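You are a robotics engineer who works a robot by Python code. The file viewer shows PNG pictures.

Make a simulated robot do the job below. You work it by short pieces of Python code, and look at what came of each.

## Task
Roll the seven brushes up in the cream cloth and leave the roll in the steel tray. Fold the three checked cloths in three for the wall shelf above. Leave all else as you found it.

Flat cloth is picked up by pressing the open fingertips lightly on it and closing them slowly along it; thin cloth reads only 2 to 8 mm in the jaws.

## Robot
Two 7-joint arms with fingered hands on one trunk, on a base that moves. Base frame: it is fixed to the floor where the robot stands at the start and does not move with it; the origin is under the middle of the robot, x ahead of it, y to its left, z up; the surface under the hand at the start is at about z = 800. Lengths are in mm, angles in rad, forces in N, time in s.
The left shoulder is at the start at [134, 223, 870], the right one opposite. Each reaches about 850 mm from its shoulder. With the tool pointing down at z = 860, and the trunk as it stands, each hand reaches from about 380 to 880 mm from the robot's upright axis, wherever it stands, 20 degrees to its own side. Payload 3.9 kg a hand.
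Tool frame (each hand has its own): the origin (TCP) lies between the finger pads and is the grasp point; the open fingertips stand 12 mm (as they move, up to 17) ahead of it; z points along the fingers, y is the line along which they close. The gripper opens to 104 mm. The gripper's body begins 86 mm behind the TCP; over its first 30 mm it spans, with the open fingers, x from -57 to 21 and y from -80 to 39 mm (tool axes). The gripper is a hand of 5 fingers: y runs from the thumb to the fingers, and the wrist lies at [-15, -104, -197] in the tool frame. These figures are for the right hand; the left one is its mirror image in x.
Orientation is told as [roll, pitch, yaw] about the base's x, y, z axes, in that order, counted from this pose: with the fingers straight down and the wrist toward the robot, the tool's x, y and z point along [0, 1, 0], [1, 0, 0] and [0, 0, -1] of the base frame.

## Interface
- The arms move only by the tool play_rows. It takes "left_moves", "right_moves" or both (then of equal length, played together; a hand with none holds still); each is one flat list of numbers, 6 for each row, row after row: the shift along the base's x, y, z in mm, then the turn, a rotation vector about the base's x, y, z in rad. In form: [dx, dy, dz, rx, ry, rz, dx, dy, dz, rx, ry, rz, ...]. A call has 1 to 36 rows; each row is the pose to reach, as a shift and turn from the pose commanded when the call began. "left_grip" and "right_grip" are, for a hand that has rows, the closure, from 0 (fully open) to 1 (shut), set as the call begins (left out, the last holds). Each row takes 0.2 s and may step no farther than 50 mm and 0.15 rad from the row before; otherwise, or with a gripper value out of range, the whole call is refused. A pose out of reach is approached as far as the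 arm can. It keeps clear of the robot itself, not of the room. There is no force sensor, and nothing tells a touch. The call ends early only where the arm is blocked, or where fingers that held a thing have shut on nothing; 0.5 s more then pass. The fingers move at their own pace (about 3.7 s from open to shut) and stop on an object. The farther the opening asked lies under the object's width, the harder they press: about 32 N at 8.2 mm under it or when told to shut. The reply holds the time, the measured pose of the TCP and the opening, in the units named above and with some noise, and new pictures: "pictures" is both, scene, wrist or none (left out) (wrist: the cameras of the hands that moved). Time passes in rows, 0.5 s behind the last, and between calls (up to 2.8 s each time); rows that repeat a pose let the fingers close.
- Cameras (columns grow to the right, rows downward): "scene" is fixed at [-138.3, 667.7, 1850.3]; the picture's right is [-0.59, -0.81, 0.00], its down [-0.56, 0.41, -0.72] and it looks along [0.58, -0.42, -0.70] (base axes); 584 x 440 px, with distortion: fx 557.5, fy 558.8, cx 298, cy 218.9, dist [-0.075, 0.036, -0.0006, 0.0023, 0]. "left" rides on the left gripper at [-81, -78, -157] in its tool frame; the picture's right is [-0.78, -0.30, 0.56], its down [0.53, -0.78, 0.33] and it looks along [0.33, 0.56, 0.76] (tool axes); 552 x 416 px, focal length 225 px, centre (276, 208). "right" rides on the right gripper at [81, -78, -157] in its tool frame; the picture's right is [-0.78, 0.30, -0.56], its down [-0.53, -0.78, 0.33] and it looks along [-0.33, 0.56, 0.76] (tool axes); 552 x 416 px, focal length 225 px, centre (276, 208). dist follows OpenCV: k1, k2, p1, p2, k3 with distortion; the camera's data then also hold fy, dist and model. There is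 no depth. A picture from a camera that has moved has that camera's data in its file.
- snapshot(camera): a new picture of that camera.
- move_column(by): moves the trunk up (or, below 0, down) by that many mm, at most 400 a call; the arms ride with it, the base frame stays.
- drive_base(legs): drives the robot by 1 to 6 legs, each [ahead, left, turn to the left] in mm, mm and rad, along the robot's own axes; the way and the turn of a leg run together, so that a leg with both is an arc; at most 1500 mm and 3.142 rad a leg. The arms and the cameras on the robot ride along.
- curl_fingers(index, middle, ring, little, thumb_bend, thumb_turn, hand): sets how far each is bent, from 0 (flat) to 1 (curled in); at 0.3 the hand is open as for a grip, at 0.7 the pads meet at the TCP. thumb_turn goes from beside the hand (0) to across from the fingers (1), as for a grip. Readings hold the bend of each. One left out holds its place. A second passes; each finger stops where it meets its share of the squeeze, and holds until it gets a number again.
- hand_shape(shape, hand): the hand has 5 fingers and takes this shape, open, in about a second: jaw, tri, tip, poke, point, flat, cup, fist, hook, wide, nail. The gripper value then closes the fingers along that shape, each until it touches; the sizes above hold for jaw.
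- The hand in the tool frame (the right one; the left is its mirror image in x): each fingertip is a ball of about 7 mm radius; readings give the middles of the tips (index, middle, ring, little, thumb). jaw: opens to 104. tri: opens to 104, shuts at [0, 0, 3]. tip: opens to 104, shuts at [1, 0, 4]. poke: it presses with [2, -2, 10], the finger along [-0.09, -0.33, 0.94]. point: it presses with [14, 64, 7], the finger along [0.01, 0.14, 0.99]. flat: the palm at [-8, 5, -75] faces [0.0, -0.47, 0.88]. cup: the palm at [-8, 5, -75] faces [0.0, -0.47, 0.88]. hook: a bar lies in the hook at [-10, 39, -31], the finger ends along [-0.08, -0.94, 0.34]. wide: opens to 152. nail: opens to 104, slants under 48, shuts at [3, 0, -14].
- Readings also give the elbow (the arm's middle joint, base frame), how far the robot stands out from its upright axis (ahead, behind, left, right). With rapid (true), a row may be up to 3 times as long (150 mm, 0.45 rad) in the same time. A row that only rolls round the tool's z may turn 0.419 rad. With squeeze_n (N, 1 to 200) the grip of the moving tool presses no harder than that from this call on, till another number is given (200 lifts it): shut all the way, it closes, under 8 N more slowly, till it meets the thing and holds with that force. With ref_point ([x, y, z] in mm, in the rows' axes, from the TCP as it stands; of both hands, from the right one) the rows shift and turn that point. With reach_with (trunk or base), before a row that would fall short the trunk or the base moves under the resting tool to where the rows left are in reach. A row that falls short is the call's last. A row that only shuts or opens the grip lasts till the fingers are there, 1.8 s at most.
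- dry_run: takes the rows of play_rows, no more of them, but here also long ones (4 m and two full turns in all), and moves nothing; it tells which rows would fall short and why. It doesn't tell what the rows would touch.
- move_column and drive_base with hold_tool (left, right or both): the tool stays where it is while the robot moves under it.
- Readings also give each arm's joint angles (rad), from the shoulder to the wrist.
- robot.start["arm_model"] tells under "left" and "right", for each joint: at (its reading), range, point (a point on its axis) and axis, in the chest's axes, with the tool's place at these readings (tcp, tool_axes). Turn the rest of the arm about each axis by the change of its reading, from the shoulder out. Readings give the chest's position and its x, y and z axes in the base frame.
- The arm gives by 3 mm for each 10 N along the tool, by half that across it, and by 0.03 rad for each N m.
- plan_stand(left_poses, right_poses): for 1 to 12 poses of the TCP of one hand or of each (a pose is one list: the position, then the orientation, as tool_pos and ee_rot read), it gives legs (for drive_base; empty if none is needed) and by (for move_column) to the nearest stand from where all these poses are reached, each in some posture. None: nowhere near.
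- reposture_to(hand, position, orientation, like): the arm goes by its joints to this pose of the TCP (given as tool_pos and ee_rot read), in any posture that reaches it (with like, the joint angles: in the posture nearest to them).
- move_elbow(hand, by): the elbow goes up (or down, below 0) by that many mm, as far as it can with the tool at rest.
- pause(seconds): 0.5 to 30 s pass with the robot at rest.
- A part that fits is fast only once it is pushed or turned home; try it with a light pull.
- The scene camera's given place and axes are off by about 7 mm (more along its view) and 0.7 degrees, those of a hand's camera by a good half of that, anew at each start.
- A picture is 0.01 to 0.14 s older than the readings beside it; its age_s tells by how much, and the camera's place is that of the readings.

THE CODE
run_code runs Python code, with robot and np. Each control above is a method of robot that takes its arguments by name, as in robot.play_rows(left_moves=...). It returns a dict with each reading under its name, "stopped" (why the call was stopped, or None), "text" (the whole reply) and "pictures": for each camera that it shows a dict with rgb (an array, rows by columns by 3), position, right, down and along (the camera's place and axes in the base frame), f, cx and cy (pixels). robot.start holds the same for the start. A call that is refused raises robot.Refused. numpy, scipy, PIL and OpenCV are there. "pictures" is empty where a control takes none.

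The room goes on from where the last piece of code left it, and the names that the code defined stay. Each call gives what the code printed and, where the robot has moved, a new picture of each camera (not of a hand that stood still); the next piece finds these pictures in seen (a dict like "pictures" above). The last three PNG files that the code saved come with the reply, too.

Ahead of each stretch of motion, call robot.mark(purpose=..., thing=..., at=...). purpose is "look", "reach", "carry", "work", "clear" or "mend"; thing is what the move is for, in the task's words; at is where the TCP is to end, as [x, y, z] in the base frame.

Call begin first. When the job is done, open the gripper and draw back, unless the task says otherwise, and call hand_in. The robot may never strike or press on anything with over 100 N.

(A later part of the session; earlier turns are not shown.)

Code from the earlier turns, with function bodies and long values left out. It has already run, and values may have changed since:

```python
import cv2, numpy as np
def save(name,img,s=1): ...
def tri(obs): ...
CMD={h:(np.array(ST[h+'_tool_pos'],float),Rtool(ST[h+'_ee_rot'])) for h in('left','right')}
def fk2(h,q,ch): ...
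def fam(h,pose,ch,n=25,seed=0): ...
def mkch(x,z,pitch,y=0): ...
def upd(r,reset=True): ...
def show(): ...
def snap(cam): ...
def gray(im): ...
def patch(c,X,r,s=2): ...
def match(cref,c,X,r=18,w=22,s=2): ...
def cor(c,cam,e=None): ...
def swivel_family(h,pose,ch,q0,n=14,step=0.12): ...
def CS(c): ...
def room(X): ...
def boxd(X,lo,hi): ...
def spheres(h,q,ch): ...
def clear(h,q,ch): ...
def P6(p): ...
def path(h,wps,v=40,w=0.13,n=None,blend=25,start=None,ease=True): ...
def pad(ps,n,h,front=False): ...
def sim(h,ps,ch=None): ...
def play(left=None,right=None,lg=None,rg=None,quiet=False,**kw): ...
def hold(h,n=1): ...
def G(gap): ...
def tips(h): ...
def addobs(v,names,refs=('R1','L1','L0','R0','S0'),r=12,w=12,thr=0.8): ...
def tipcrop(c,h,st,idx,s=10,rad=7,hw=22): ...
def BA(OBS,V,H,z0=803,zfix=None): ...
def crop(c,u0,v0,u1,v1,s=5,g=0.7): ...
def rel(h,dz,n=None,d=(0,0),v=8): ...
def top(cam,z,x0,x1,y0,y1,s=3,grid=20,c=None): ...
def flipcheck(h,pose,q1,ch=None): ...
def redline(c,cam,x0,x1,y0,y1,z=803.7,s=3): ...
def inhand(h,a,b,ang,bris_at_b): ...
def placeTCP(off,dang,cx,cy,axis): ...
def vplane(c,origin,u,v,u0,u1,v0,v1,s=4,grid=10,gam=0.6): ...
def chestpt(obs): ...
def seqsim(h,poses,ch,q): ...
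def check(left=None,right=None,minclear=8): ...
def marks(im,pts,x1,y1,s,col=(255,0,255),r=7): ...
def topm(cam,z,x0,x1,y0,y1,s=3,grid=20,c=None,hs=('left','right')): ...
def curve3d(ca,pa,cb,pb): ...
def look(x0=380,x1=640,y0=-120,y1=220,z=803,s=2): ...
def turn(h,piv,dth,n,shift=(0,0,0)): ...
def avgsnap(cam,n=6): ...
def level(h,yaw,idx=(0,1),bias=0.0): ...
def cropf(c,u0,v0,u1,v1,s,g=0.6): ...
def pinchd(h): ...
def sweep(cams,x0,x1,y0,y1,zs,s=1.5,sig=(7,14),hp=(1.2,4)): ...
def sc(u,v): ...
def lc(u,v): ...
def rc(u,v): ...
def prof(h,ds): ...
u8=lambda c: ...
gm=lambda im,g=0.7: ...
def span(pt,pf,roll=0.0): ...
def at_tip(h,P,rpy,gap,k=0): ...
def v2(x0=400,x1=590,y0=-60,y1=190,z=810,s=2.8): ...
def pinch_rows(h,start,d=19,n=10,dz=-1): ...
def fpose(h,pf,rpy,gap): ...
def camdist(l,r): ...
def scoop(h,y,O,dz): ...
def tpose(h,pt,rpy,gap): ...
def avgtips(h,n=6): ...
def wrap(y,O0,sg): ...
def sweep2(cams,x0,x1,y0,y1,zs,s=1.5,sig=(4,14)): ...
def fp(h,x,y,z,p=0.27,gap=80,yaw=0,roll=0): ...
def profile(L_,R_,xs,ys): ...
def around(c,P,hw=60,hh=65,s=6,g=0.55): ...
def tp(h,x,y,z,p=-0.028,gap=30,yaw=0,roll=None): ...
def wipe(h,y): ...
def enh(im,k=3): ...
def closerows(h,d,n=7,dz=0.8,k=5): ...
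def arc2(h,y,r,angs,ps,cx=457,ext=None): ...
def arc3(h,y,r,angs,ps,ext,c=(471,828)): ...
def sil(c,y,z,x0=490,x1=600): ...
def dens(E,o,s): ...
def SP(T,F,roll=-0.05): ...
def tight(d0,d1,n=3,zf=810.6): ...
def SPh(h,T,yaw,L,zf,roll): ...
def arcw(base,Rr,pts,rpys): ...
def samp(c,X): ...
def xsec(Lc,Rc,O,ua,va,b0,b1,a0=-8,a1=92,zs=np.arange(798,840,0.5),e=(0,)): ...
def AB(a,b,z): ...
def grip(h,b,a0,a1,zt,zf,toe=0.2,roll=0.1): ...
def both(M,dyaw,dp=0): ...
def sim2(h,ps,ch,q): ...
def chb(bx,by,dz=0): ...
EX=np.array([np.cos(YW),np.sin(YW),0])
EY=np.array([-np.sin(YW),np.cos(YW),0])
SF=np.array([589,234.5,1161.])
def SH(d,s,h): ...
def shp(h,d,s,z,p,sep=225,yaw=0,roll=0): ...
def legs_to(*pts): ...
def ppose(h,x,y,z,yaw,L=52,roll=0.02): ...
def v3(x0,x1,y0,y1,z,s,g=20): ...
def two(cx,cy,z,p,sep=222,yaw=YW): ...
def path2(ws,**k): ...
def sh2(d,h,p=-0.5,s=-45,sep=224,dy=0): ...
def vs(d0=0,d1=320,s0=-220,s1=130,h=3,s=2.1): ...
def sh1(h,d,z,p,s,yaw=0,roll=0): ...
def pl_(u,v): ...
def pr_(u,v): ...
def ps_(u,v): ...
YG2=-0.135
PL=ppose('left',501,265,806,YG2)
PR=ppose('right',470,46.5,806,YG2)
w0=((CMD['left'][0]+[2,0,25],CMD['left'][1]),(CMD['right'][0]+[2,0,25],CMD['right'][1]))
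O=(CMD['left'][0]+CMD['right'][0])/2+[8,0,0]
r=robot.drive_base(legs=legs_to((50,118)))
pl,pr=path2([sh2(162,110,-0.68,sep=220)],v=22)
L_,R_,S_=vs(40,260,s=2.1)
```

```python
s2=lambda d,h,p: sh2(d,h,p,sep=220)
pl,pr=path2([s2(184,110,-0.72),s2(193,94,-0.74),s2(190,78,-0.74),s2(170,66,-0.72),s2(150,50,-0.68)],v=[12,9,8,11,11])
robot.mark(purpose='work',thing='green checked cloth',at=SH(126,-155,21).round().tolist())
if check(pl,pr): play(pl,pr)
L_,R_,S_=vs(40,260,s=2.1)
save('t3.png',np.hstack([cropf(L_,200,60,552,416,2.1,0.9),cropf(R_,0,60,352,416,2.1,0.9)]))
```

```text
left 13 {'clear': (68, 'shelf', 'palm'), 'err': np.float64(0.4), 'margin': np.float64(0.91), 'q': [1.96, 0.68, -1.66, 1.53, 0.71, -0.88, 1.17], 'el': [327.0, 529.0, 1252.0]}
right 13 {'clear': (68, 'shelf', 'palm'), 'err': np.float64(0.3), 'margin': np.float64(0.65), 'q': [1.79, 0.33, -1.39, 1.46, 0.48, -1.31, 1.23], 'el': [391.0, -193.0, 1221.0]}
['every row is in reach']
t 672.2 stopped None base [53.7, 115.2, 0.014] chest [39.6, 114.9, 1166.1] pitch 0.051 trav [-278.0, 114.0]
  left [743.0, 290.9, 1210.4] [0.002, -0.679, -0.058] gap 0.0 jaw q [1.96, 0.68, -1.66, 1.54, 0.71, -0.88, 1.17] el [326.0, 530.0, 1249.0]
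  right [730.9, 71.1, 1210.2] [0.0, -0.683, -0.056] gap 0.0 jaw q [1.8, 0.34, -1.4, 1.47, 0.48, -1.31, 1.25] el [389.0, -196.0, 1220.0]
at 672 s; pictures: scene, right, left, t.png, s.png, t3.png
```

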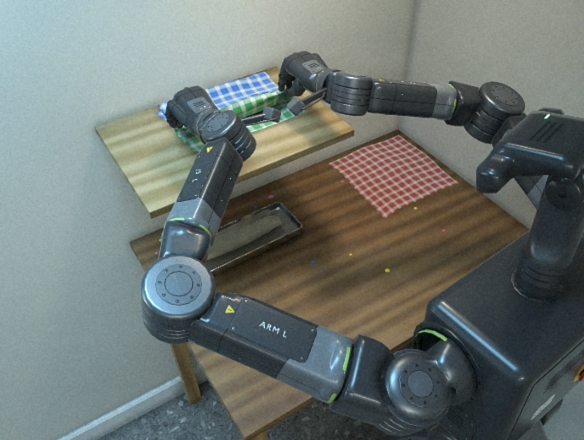

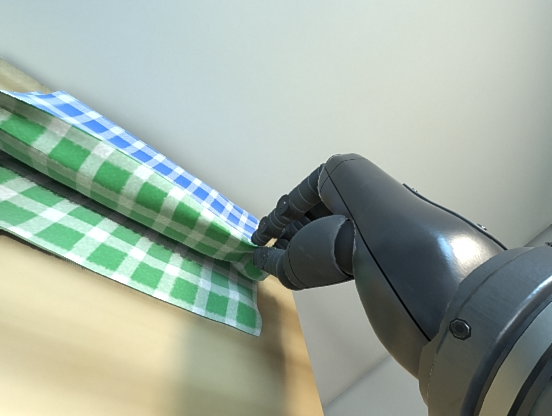

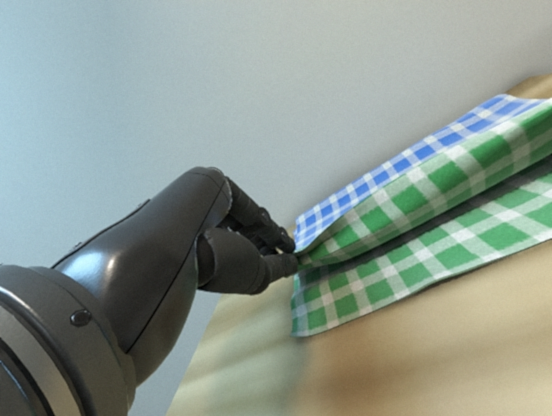

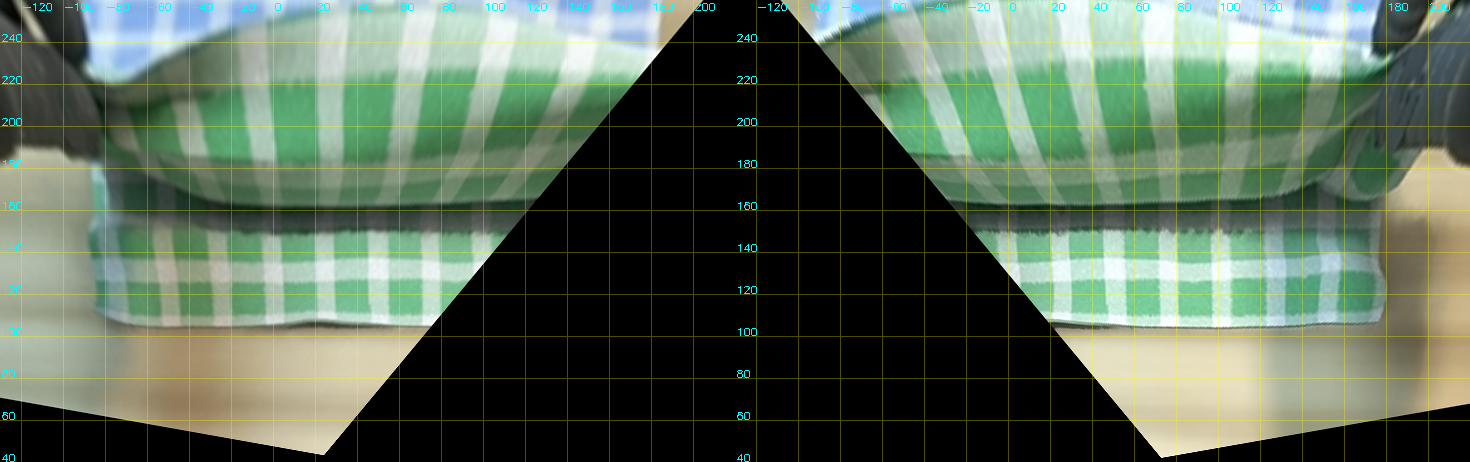

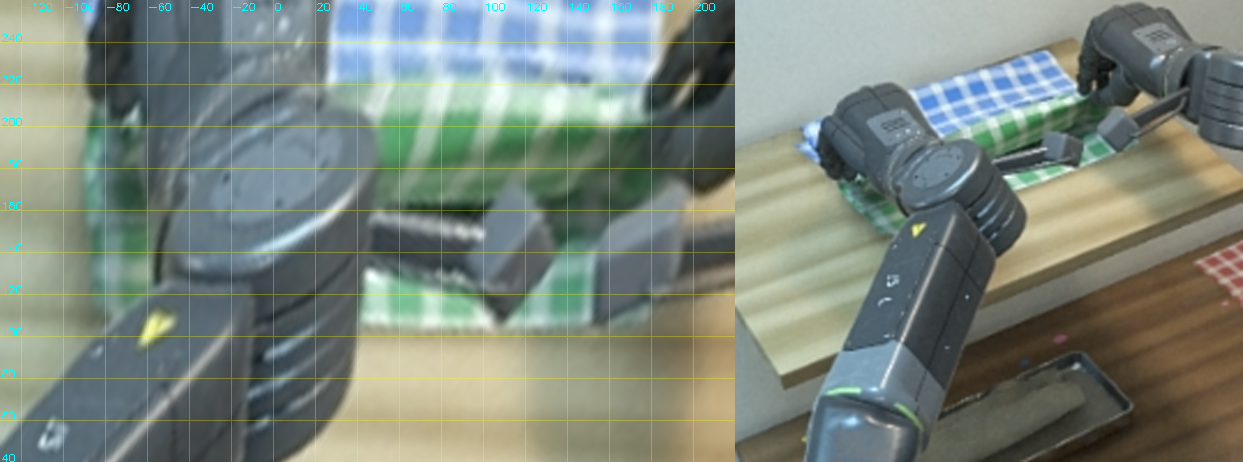

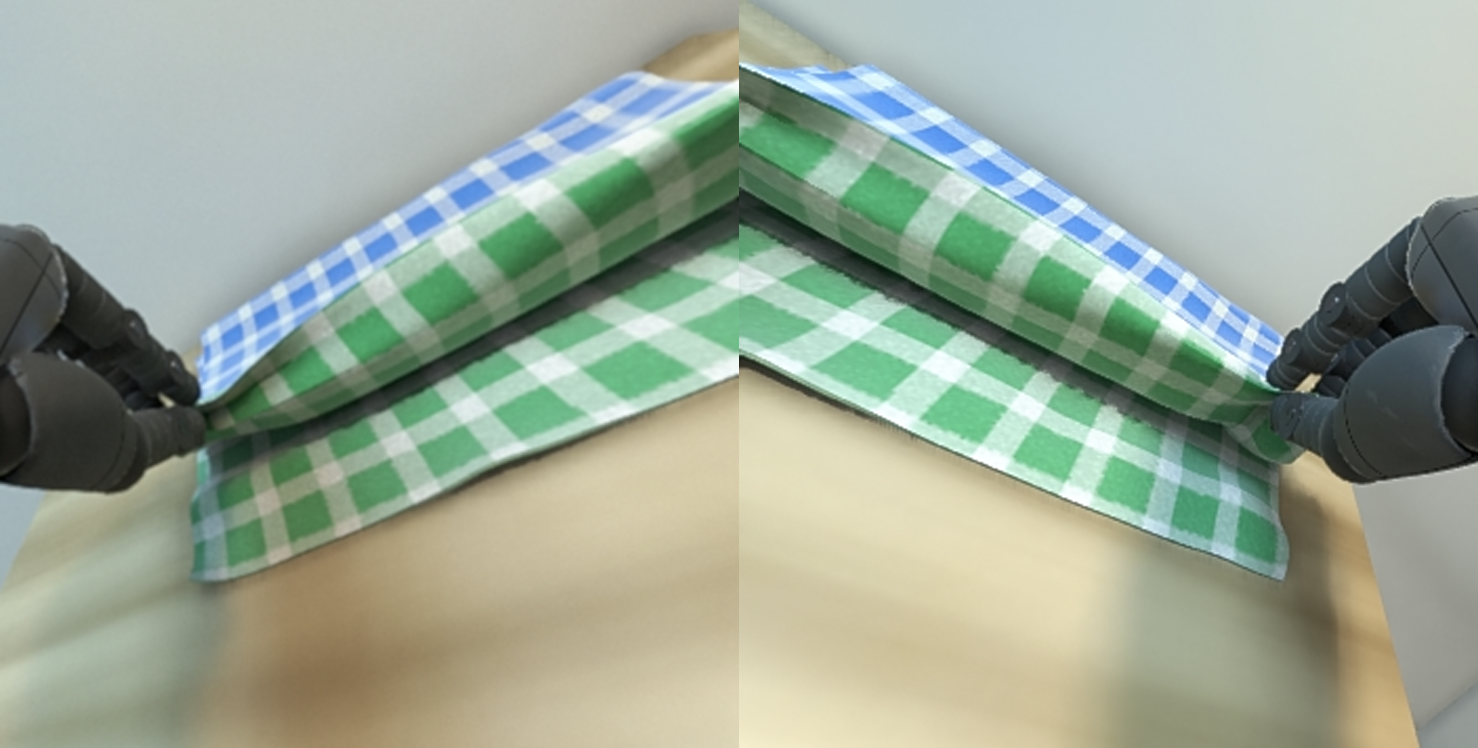

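```python
pl,pr=path2([s2(133,36,-0.66),s2(122,21,-0.64)],v=[10,8])
play(pl,pr,quiet=True)
ds=[(-2,0,0.5),(-3,0,2),(-4,0,5),(-4,0,8),(-4,0,12),(-4,0,22),(-8,0,40),(-22,0,58),(-45,0,70),(-62,0,75)]
robot.mark(purpose='clear',thing='green checked cloth',at=(CMD['right'][0]+ds[-1]).round().tolist())
play(prof('left',ds),prof('right',ds),lg=G(30),rg=G(30))
L_,R_,S_=vs(60,330,h=8,s=2.1)
save('t3.png',np.hstack([cropf(L_,200,60,552,416,2.1,1.1),cropf(R_,0,60,352,416,2.1,1.1)]))
```

```text
t 676.4 stopped None base [53.7, 115.2, 0.014] chest [38.7, 115.0, 1166.4] pitch 0.05 trav [-278.0, 114.0]
  left [653.9, 292.8, 1256.3] [0.0, -0.639, -0.058] gap 31.4 jaw q [2.1, 0.8, -1.6, 1.81, 0.87, -1.1, 1.14] el [287.0, 561.0, 1273.0]
  right [640.9, 72.6, 1255.9] [0.002, -0.639, -0.058] gap 30.1 jaw q [1.9, 0.39, -1.31, 1.72, 0.62, -1.58, 1.25] el [377.0, -212.0, 1251.0]
at 676 s; pictures: scene, right, left, t.png, s.png, t3.png
```

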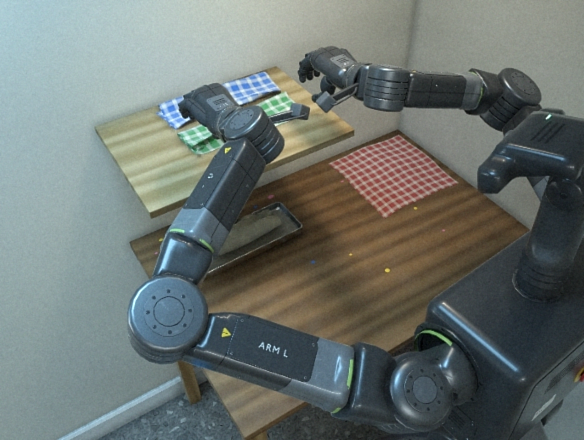

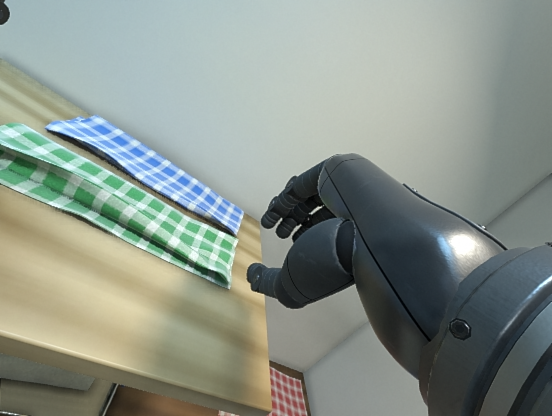

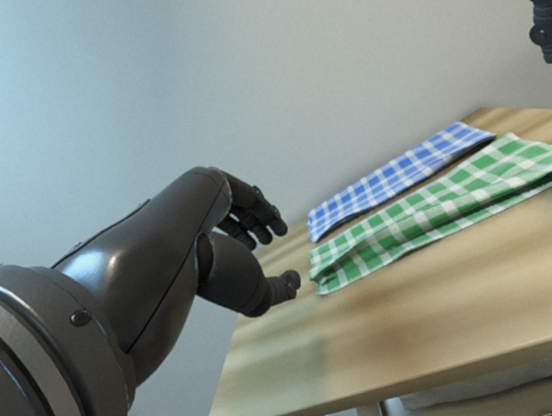

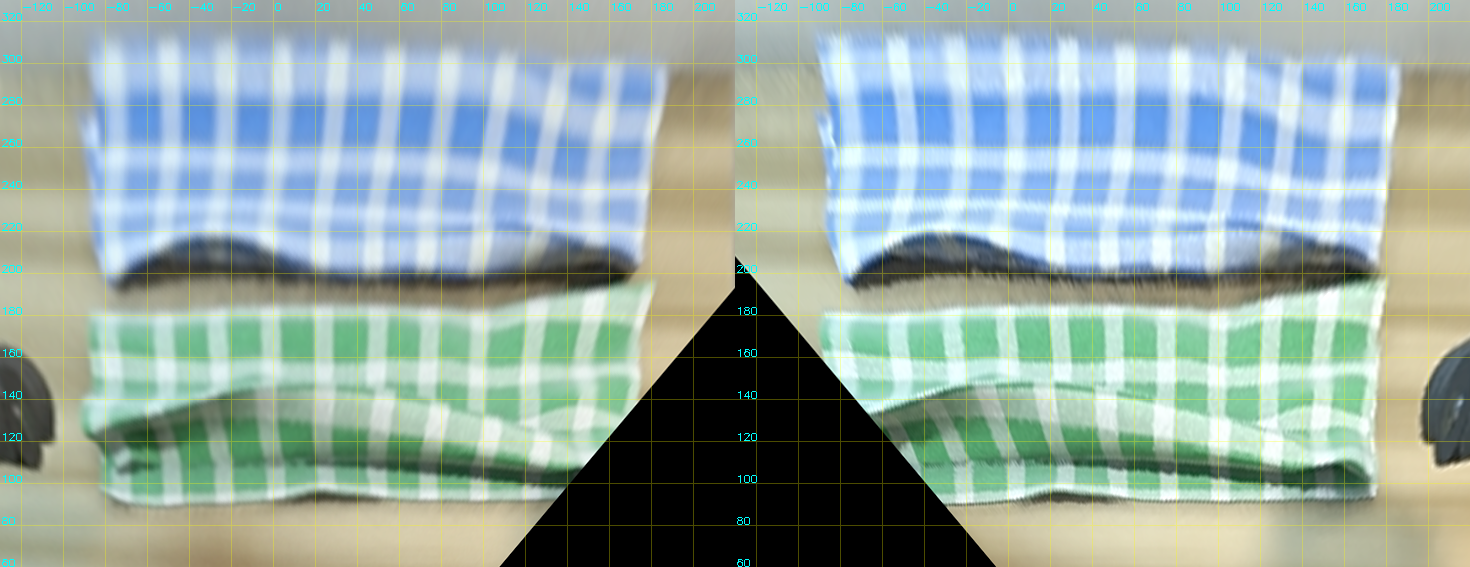

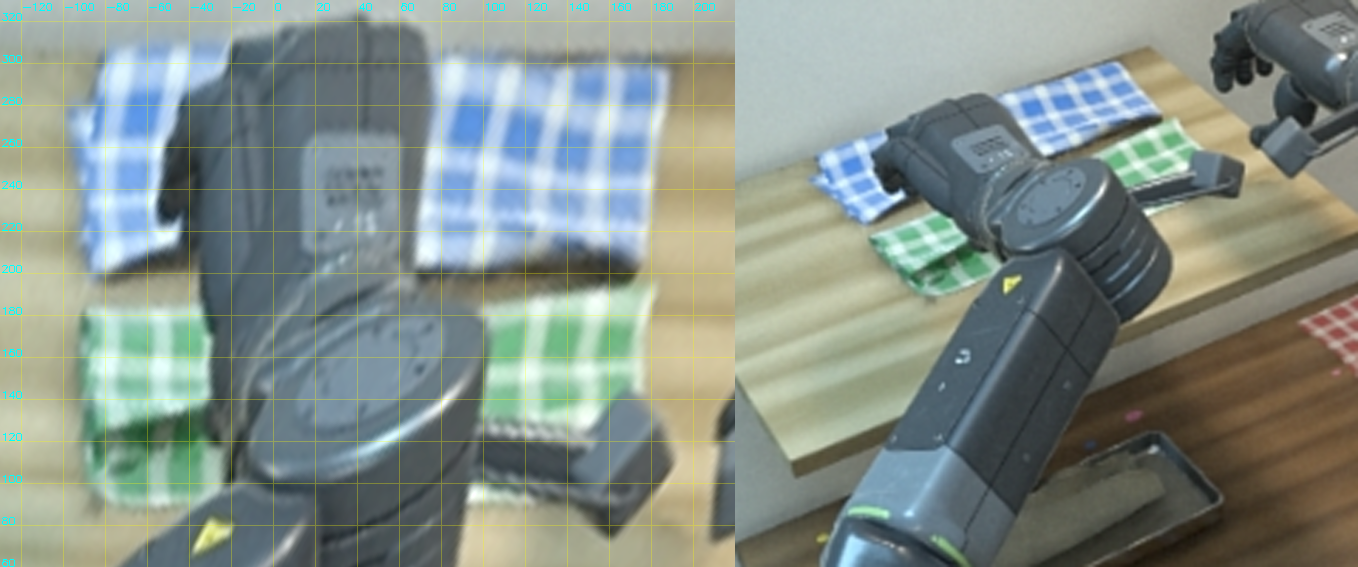

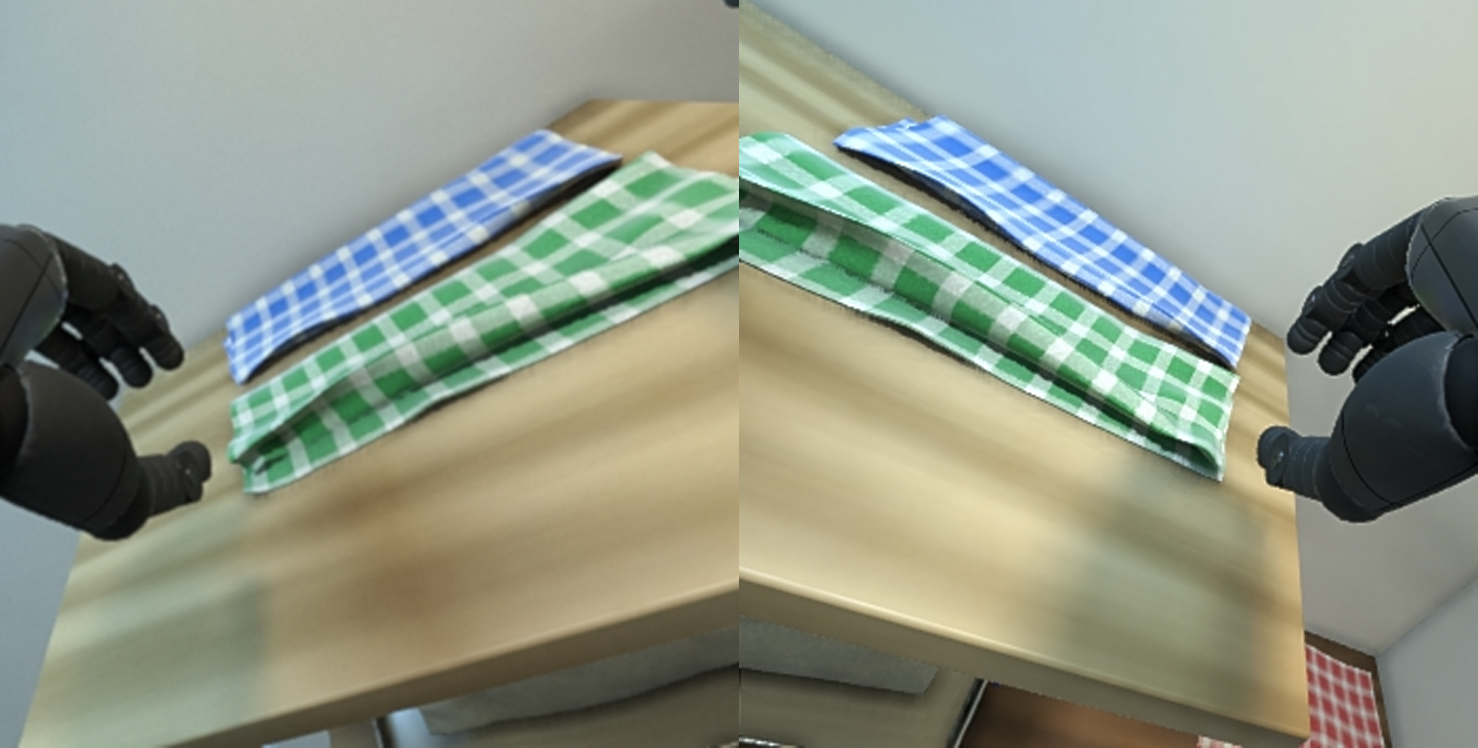

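```python
def st2(d,h,p=-0.3): return (sh1('left',d,h,p,55,-0.2,-0.1),sh1('right',d,h,p,-95,0.2,0.1))
pl,pr=path2([st2(140,62,-0.36),st2(164,44),st2(158,26),st2(140,20),st2(108,18.5),st2(100,24),st2(85,50,-0.36),st2(55,85,-0.5)],v=[24,16,10,9,8,8,16,22])
print(camdist(pl,pr))
robot.mark(purpose='work',thing='green checked cloth',at=SH(108,-95,18).round().tolist())
ok=check(pl,pr)
```

```text
60.7178763496997
left 22 {'clear': (53, 'shelf', 'knuck'), 'err': np.float64(0.3), 'margin': np.float64(0.78), 'q': [2.08, 0.85, -1.56, 1.67, 1.3, -0.91, 0.75], 'el': [279.0, 573.0, 1264.0]}
right 22 {'clear': (53, 'shelf', 'knuck'), 'err': np.float64(0.3), 'margin': np.float64(0.48), 'q': [1.86, 0.32, -1.22, 1.59, 0.82, -1.38, 1.11], 'el': [387.0, -191.0, 1242.0]}
['every row is in reach']
at 676 s; pictures: scene
```

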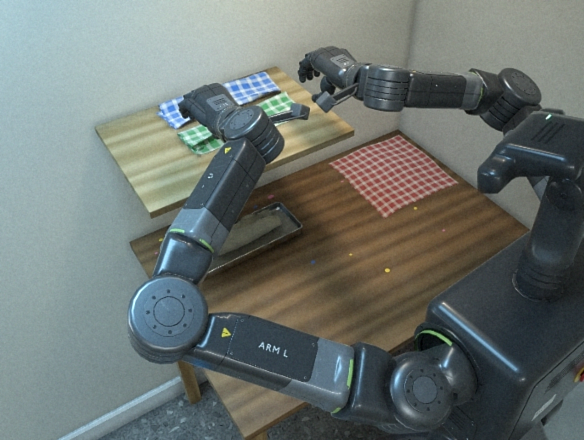

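```python
pl,pr=path2([st2(142,64,-0.36),st2(168,46),st2(163,28),st2(145,21.5),st2(112,20),st2(104,26),st2(88,52,-0.36),st2(55,85,-0.5)],v=[24,16,10,9,8,8,16,22])
if check(pl,pr): play(pl,pr,lg=G(13),rg=G(13))
L_,R_,S_=vs(60,330,h=8,s=2.1)
save('t3.png',np.hstack([cropf(L_,200,60,552,416,2.1,1.1),cropf(R_,0,60,352,416,2.1,1.1)]))
```

```text
left 22 {'clear': (55, 'shelf', 'knuck'), 'err': np.float64(0.4), 'margin': np.float64(0.78), 'q': [2.08, 0.85, -1.56, 1.67, 1.3, -0.9, 0.75], 'el': [279.0, 573.0, 1264.0]}
right 22 {'clear': (55, 'shelf', 'knuck'), 'err': np.float64(0.3), 'margin': np.float64(0.48), 'q': [1.86, 0.32, -1.22, 1.59, 0.82, -1.38, 1.11], 'el': [387.0, -191.0, 1242.0]}
['every row is in reach']
t 681.2 stopped None base [53.7, 115.2, 0.014] chest [38.5, 115.2, 1168.2] pitch 0.049 trav [-278.0, 114.0]
  left [647.4, 286.4, 1245.1] [-0.105, -0.501, -0.253] gap 12.2 jaw q [2.07, 0.86, -1.55, 1.69, 1.28, -0.9, 0.77] el [279.0, 574.0, 1263.0]
  right [639.4, 136.3, 1245.0] [0.098, -0.499, 0.143] gap 12.8 jaw q [1.85, 0.32, -1.23, 1.6, 0.81, -1.38, 1.12] el [386.0, -193.0, 1241.0]
at 681 s; pictures: scene, right, left, t.png, s.png, t3.png
```

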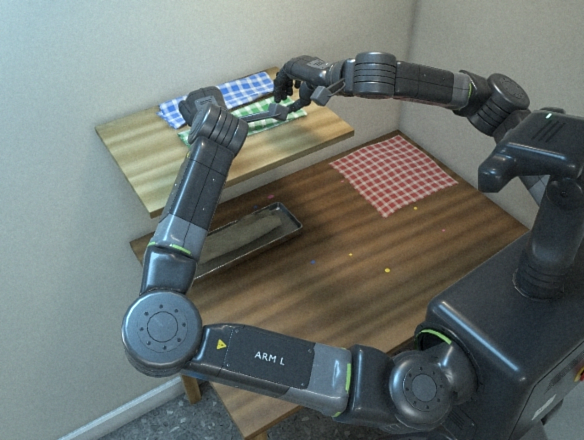

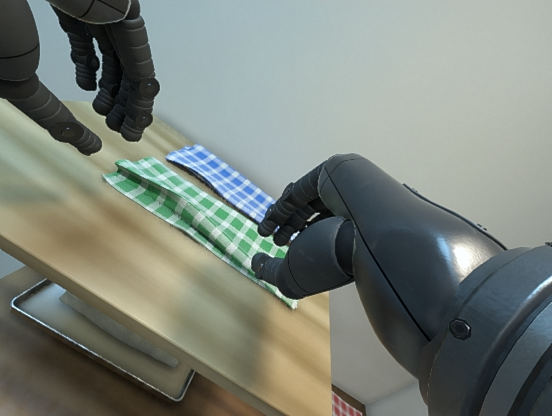

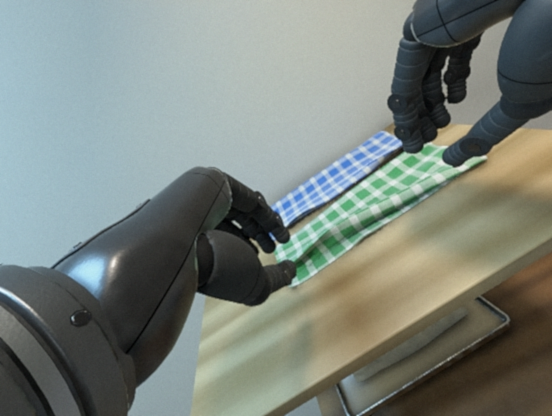

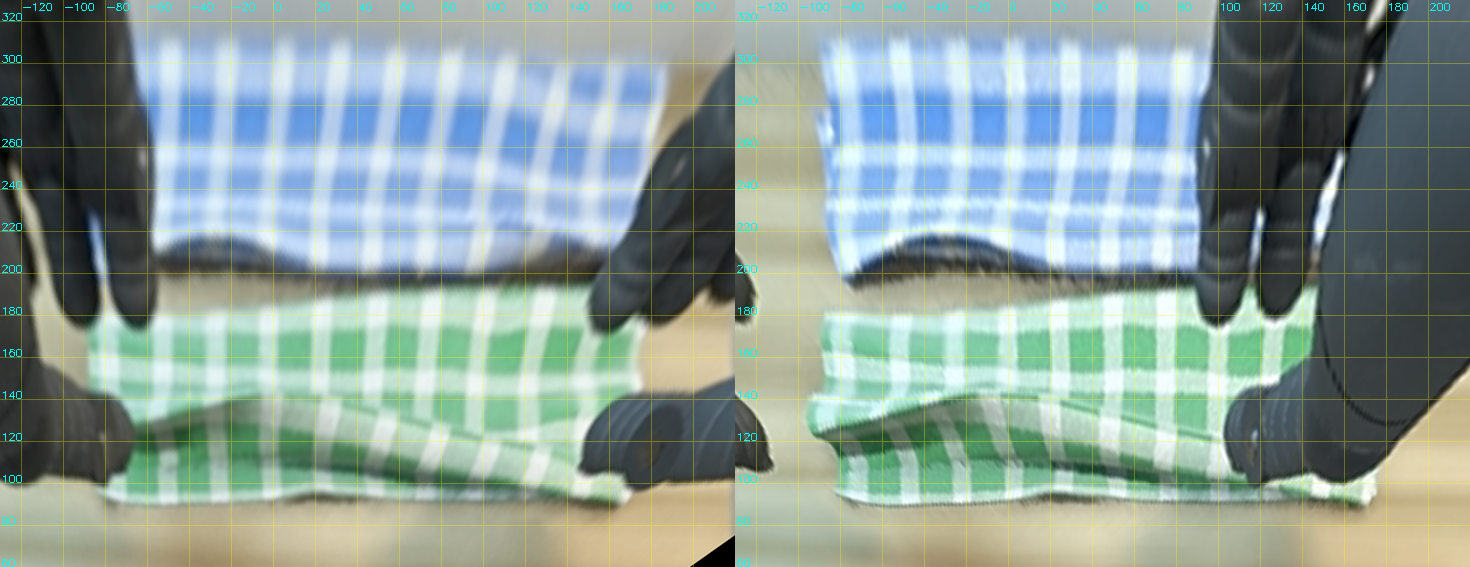

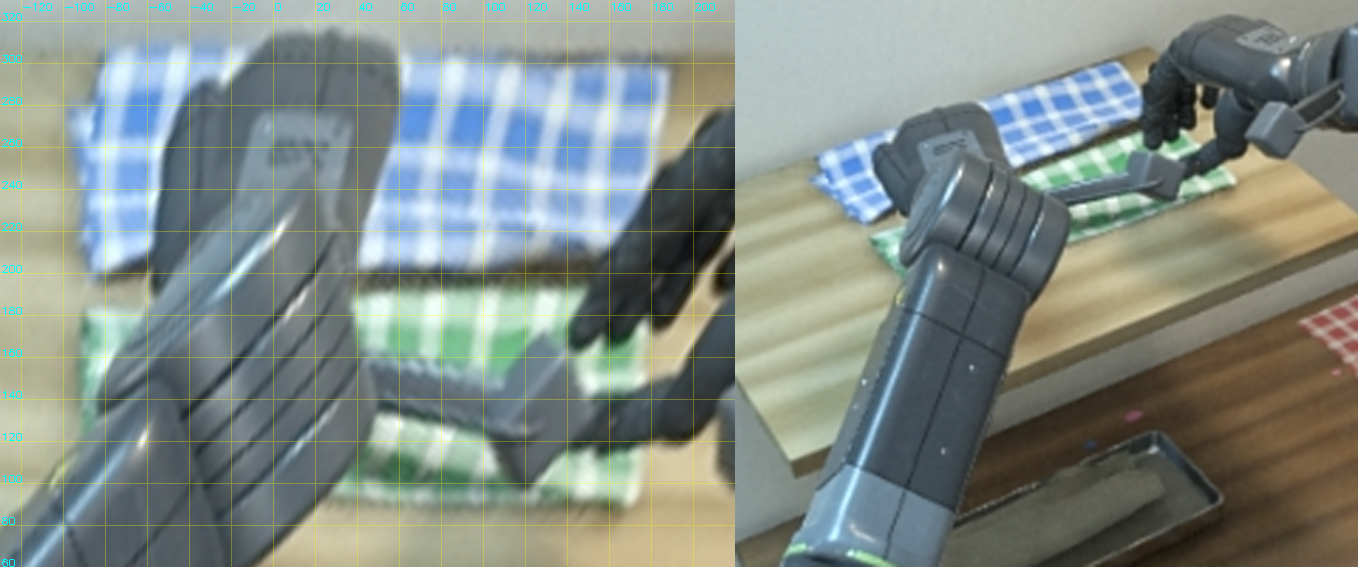

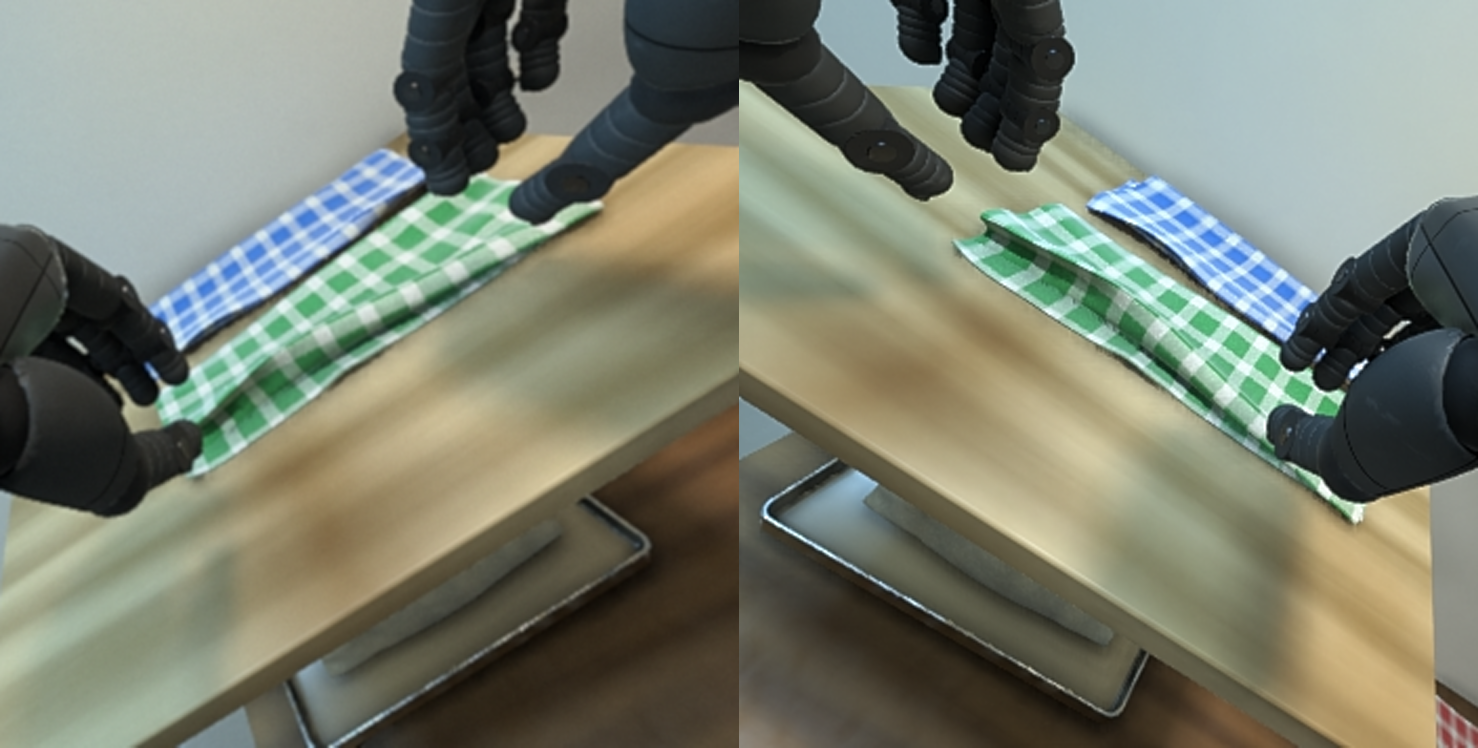

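```python
pl=path('left',[sh1('left',110,55,-0.25,40,-0.05,0),sh1('left',116,21,-0.2,38,0,0)],v=[20,10])
pr=path('right',[sh1('right',45,88,-0.5,-150,0.15,0.05)],n=4)
print(camdist(pl,pad(pr,len(pl),'right')))
robot.mark(purpose='reach',thing='green checked cloth',at=pl[-1][0].round().tolist())
if check(pl,pr): play(pl,pr,lg=G(30))
L_=avgsnap('left',6);R_=avgsnap('right',6)
P=SH(116,38,20)
save('t3.png',np.hstack([around(cor(L_,'left'),P,72,72,5,0.9),around(cor(R_,'right'),P,45,45,8,0.9)]))
print(((tips('left')-SF)@EX).round(0),(tips('left')[:,2]-1161).round(0))
```

```text
81.39844172712066
left 9 {'clear': (58, 'shelf', 'knuck'), 'err': np.float64(0.4), 'margin': np.float64(0.86), 'q': [2.05, 0.51, -1.67, 1.28, 1.33, -1.15, 0.79], 'el': [344.0, 482.0, 1284.0]}
right 9 {'clear': (116, 'shelf', 'knuck'), 'err': np.float64(0.3), 'margin': np.float64(0.54), 'q': [1.87, 0.44, -1.22, 1.71, 0.83, -1.47, 1.12], 'el': [374.0, -227.0, 1246.0]}
['every row is in reach']
t 683.4 stopped None base [53.7, 115.2, 0.014] chest [39.3, 114.5, 1166.0] pitch 0.051 trav [-278.0, 114.0]
  left [708.0, 265.7, 1181.9] [0.002, -0.199, -0.059] gap 28.5 jaw q [2.05, 0.51, -1.67, 1.28, 1.33, -1.15, 0.79] el [343.0, 482.0, 1283.0]
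  right [626.3, 82.0, 1248.3] [0.051, -0.496, 0.096] gap 12.8 jaw q [1.87, 0.44, -1.23, 1.71, 0.84, -1.47, 1.12] el [373.0, -229.0, 1244.0]
crop 208 180 5
crop 59 103 8
[140. 139. 139. 140.  95.] [22. 22. 25. 37. 13.]
at 683 s; pictures: scene, right, left, t3.png
```

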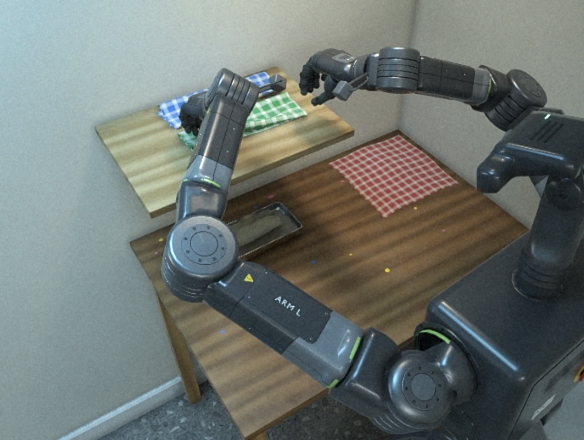

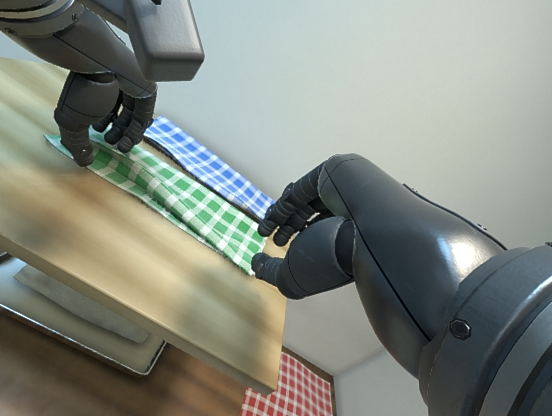

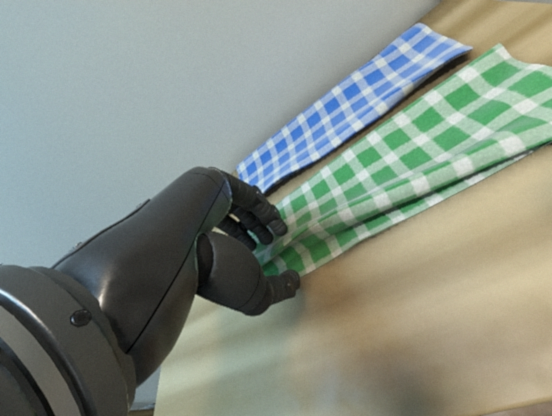

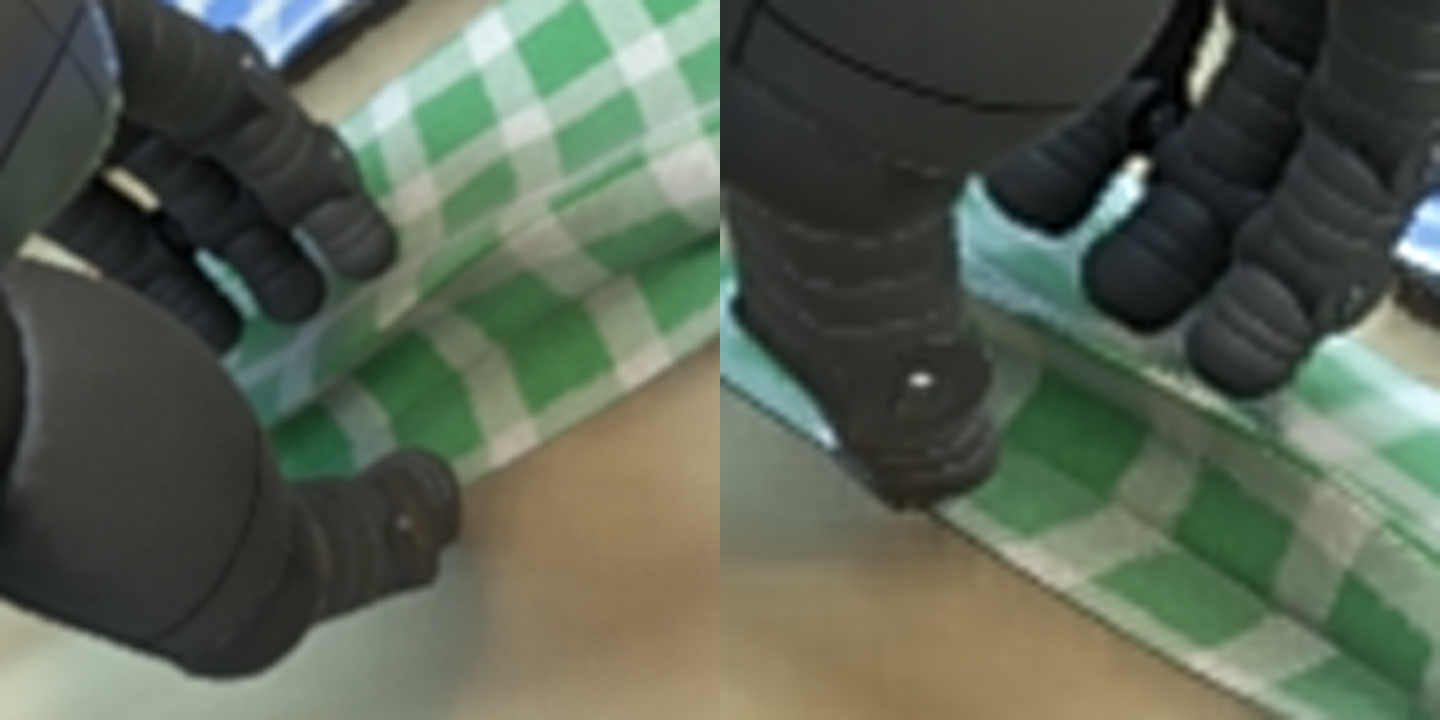

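```python
cl,cr=cor(L_,'left'),cor(R_,'right')
a=lambda u,v:(cl,208+(u+.5)/5-.5,180+(v+.5)/5-.5);b=lambda u,v:(cr,59+(u-720+.5)/8-.5,103+(v+.5)/8-.5)
for q in([a(412,305),b(1188,405)],[a(505,235),b(1345,490)],[a(312,395),b(1030,345)],[a(510,452),b(1065,578)],[a(480,360),b(1145,500)],[a(632,380),b(1228,675)]):
    p,e=tri(q);print(round((p-SF)@EX),round((p-SF)@EY),round(p[2]-1161,1),e)
```

```text
120 26 21.9 [[-0.5, 0.6], [0.7, 0.3]]
122 5 23.4 [[0.3, -0.5], [-0.5, -0.1]]
121 51 14.4 [[1.6, -1.2], [-1.6, -1.1]]
101 24 0.5 [[1.3, -1.4], [-1.7, -0.8]]
112 22 10.9 [[-0.4, 0.6], [0.6, 0.3]]
102 1 1.0 [[1.0, -1.3], [-1.4, -0.4]]
at 683 s; pictures: none, as the robot has not moved
```

```python
A=sh1('left',119,16.5,-0.06,30,0,-0.02)
pl=path('left',[A],n=2)+[A]*6
robot.mark(purpose='work',thing='green checked cloth',at=SH(96,30,17).round().tolist())
if check(pl,None): play(pl,None,lg=1,squeeze_n=8)
print(pinchd('left'))
pl=path('left',[sh1('left',108,19,-0.2,30),sh1('left',96,18,-0.42,30)],v=6,w=0.09)
play(pl,None)
L_=avgsnap('left',6);R_=avgsnap('right',6)
P=SH(110,30,15)
save('t3.png',np.hstack([around(cor(L_,'left'),P+[0,-40,0],120,120,3,0.9),around(cor(R_,'right'),P+[0,-30,0],72,72,5,0.9)]))
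```

```text
left 8 {'clear': (54, 'shelf', 'knuck'), 'err': np.float64(0.0), 'margin': np.float64(0.76), 'q': [2.04, 0.41, -1.65, 1.08, 1.47, -1.24, 0.65], 'el': [357.0, 452.0, 1284.0]}
['every row is in reach']
t 686.0 stopped None base [53.7, 115.2, 0.014] chest [39.2, 114.3, 1166.0] pitch 0.051 trav [-278.0, 114.0]
  left [710.1, 257.6, 1177.3] [-0.018, -0.059, -0.058] gap 0.0 jaw q [2.03, 0.41, -1.64, 1.09, 1.46, -1.25, 0.65] el [357.0, 453.0, 1282.0]
  right [626.2, 81.7, 1248.3] [0.051, -0.496, 0.096] gap 12.8 jaw q [1.87, 0.44, -1.23, 1.71, 0.84, -1.47, 1.12] el [373.0, -229.0, 1244.0]
[14.4 13.8]
t 687.7 stopped None base [53.7, 115.2, 0.014] chest [38.6, 114.6, 1167.3] pitch 0.05 trav [-278.0, 114.0]
  left [686.8, 258.8, 1178.8] [0.002, -0.421, -0.058] gap 0.0 jaw q [2.05, 0.64, -1.71, 1.62, 1.01, -1.06, 1.11] el [323.0, 519.0, 1276.0]
  right [626.3, 82.0, 1248.3] [0.051, -0.496, 0.096] gap 12.8 jaw q [1.87, 0.44, -1.23, 1.71, 0.83, -1.46, 1.12] el [372.0, -229.0, 1245.0]
crop 197 96 3
crop 59 102 5
at 688 s; pictures: scene, left, t3.png
```

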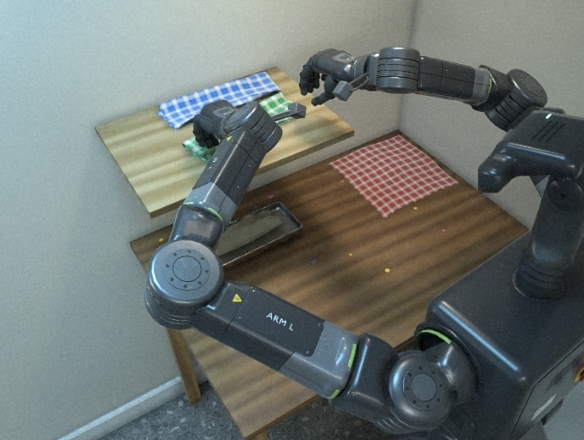

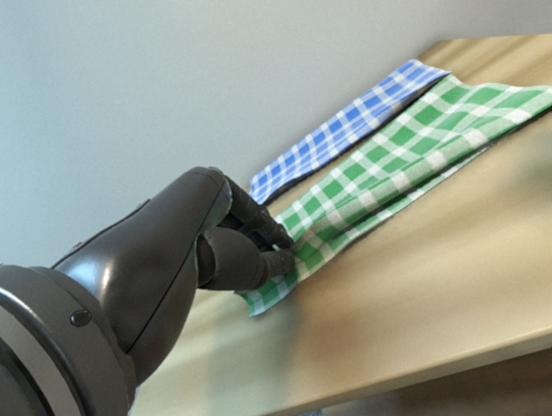

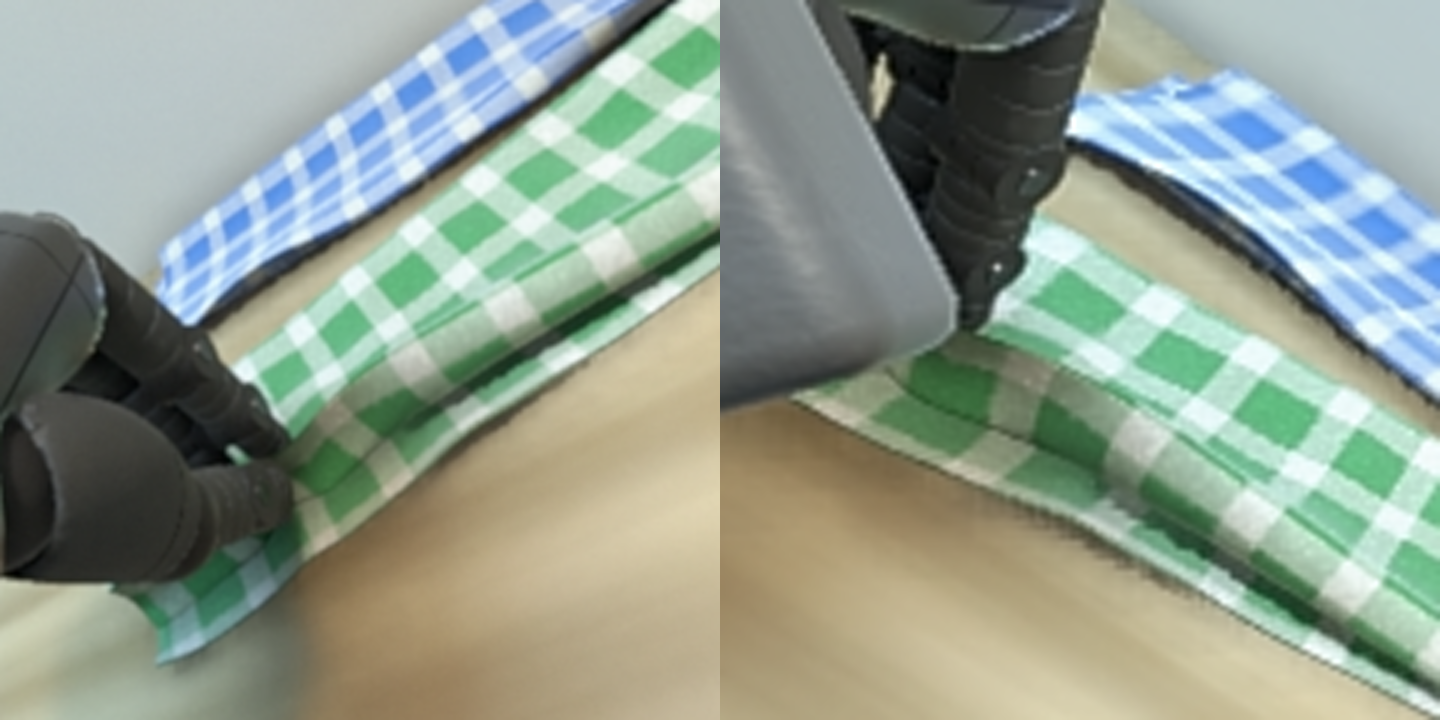

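```python
L_,R_,S_=vs(40,230,h=3,s=2.1)
save('t3.png',np.hstack([cropf(L_,225,205,345,325,6,0.7),cropf(R_,40,110,160,230,6,0.7)]))
print(pinchd('left'),((tips('left')-SF)@EX).round(0),(tips('left')[:,2]-1161).round(0))
```

```text
[13.4 13.8] [102.  99.  97.  93.  91.] [15. 14. 18. 30. 12.]
at 688 s; pictures: t.png, s.png, t3.png
```

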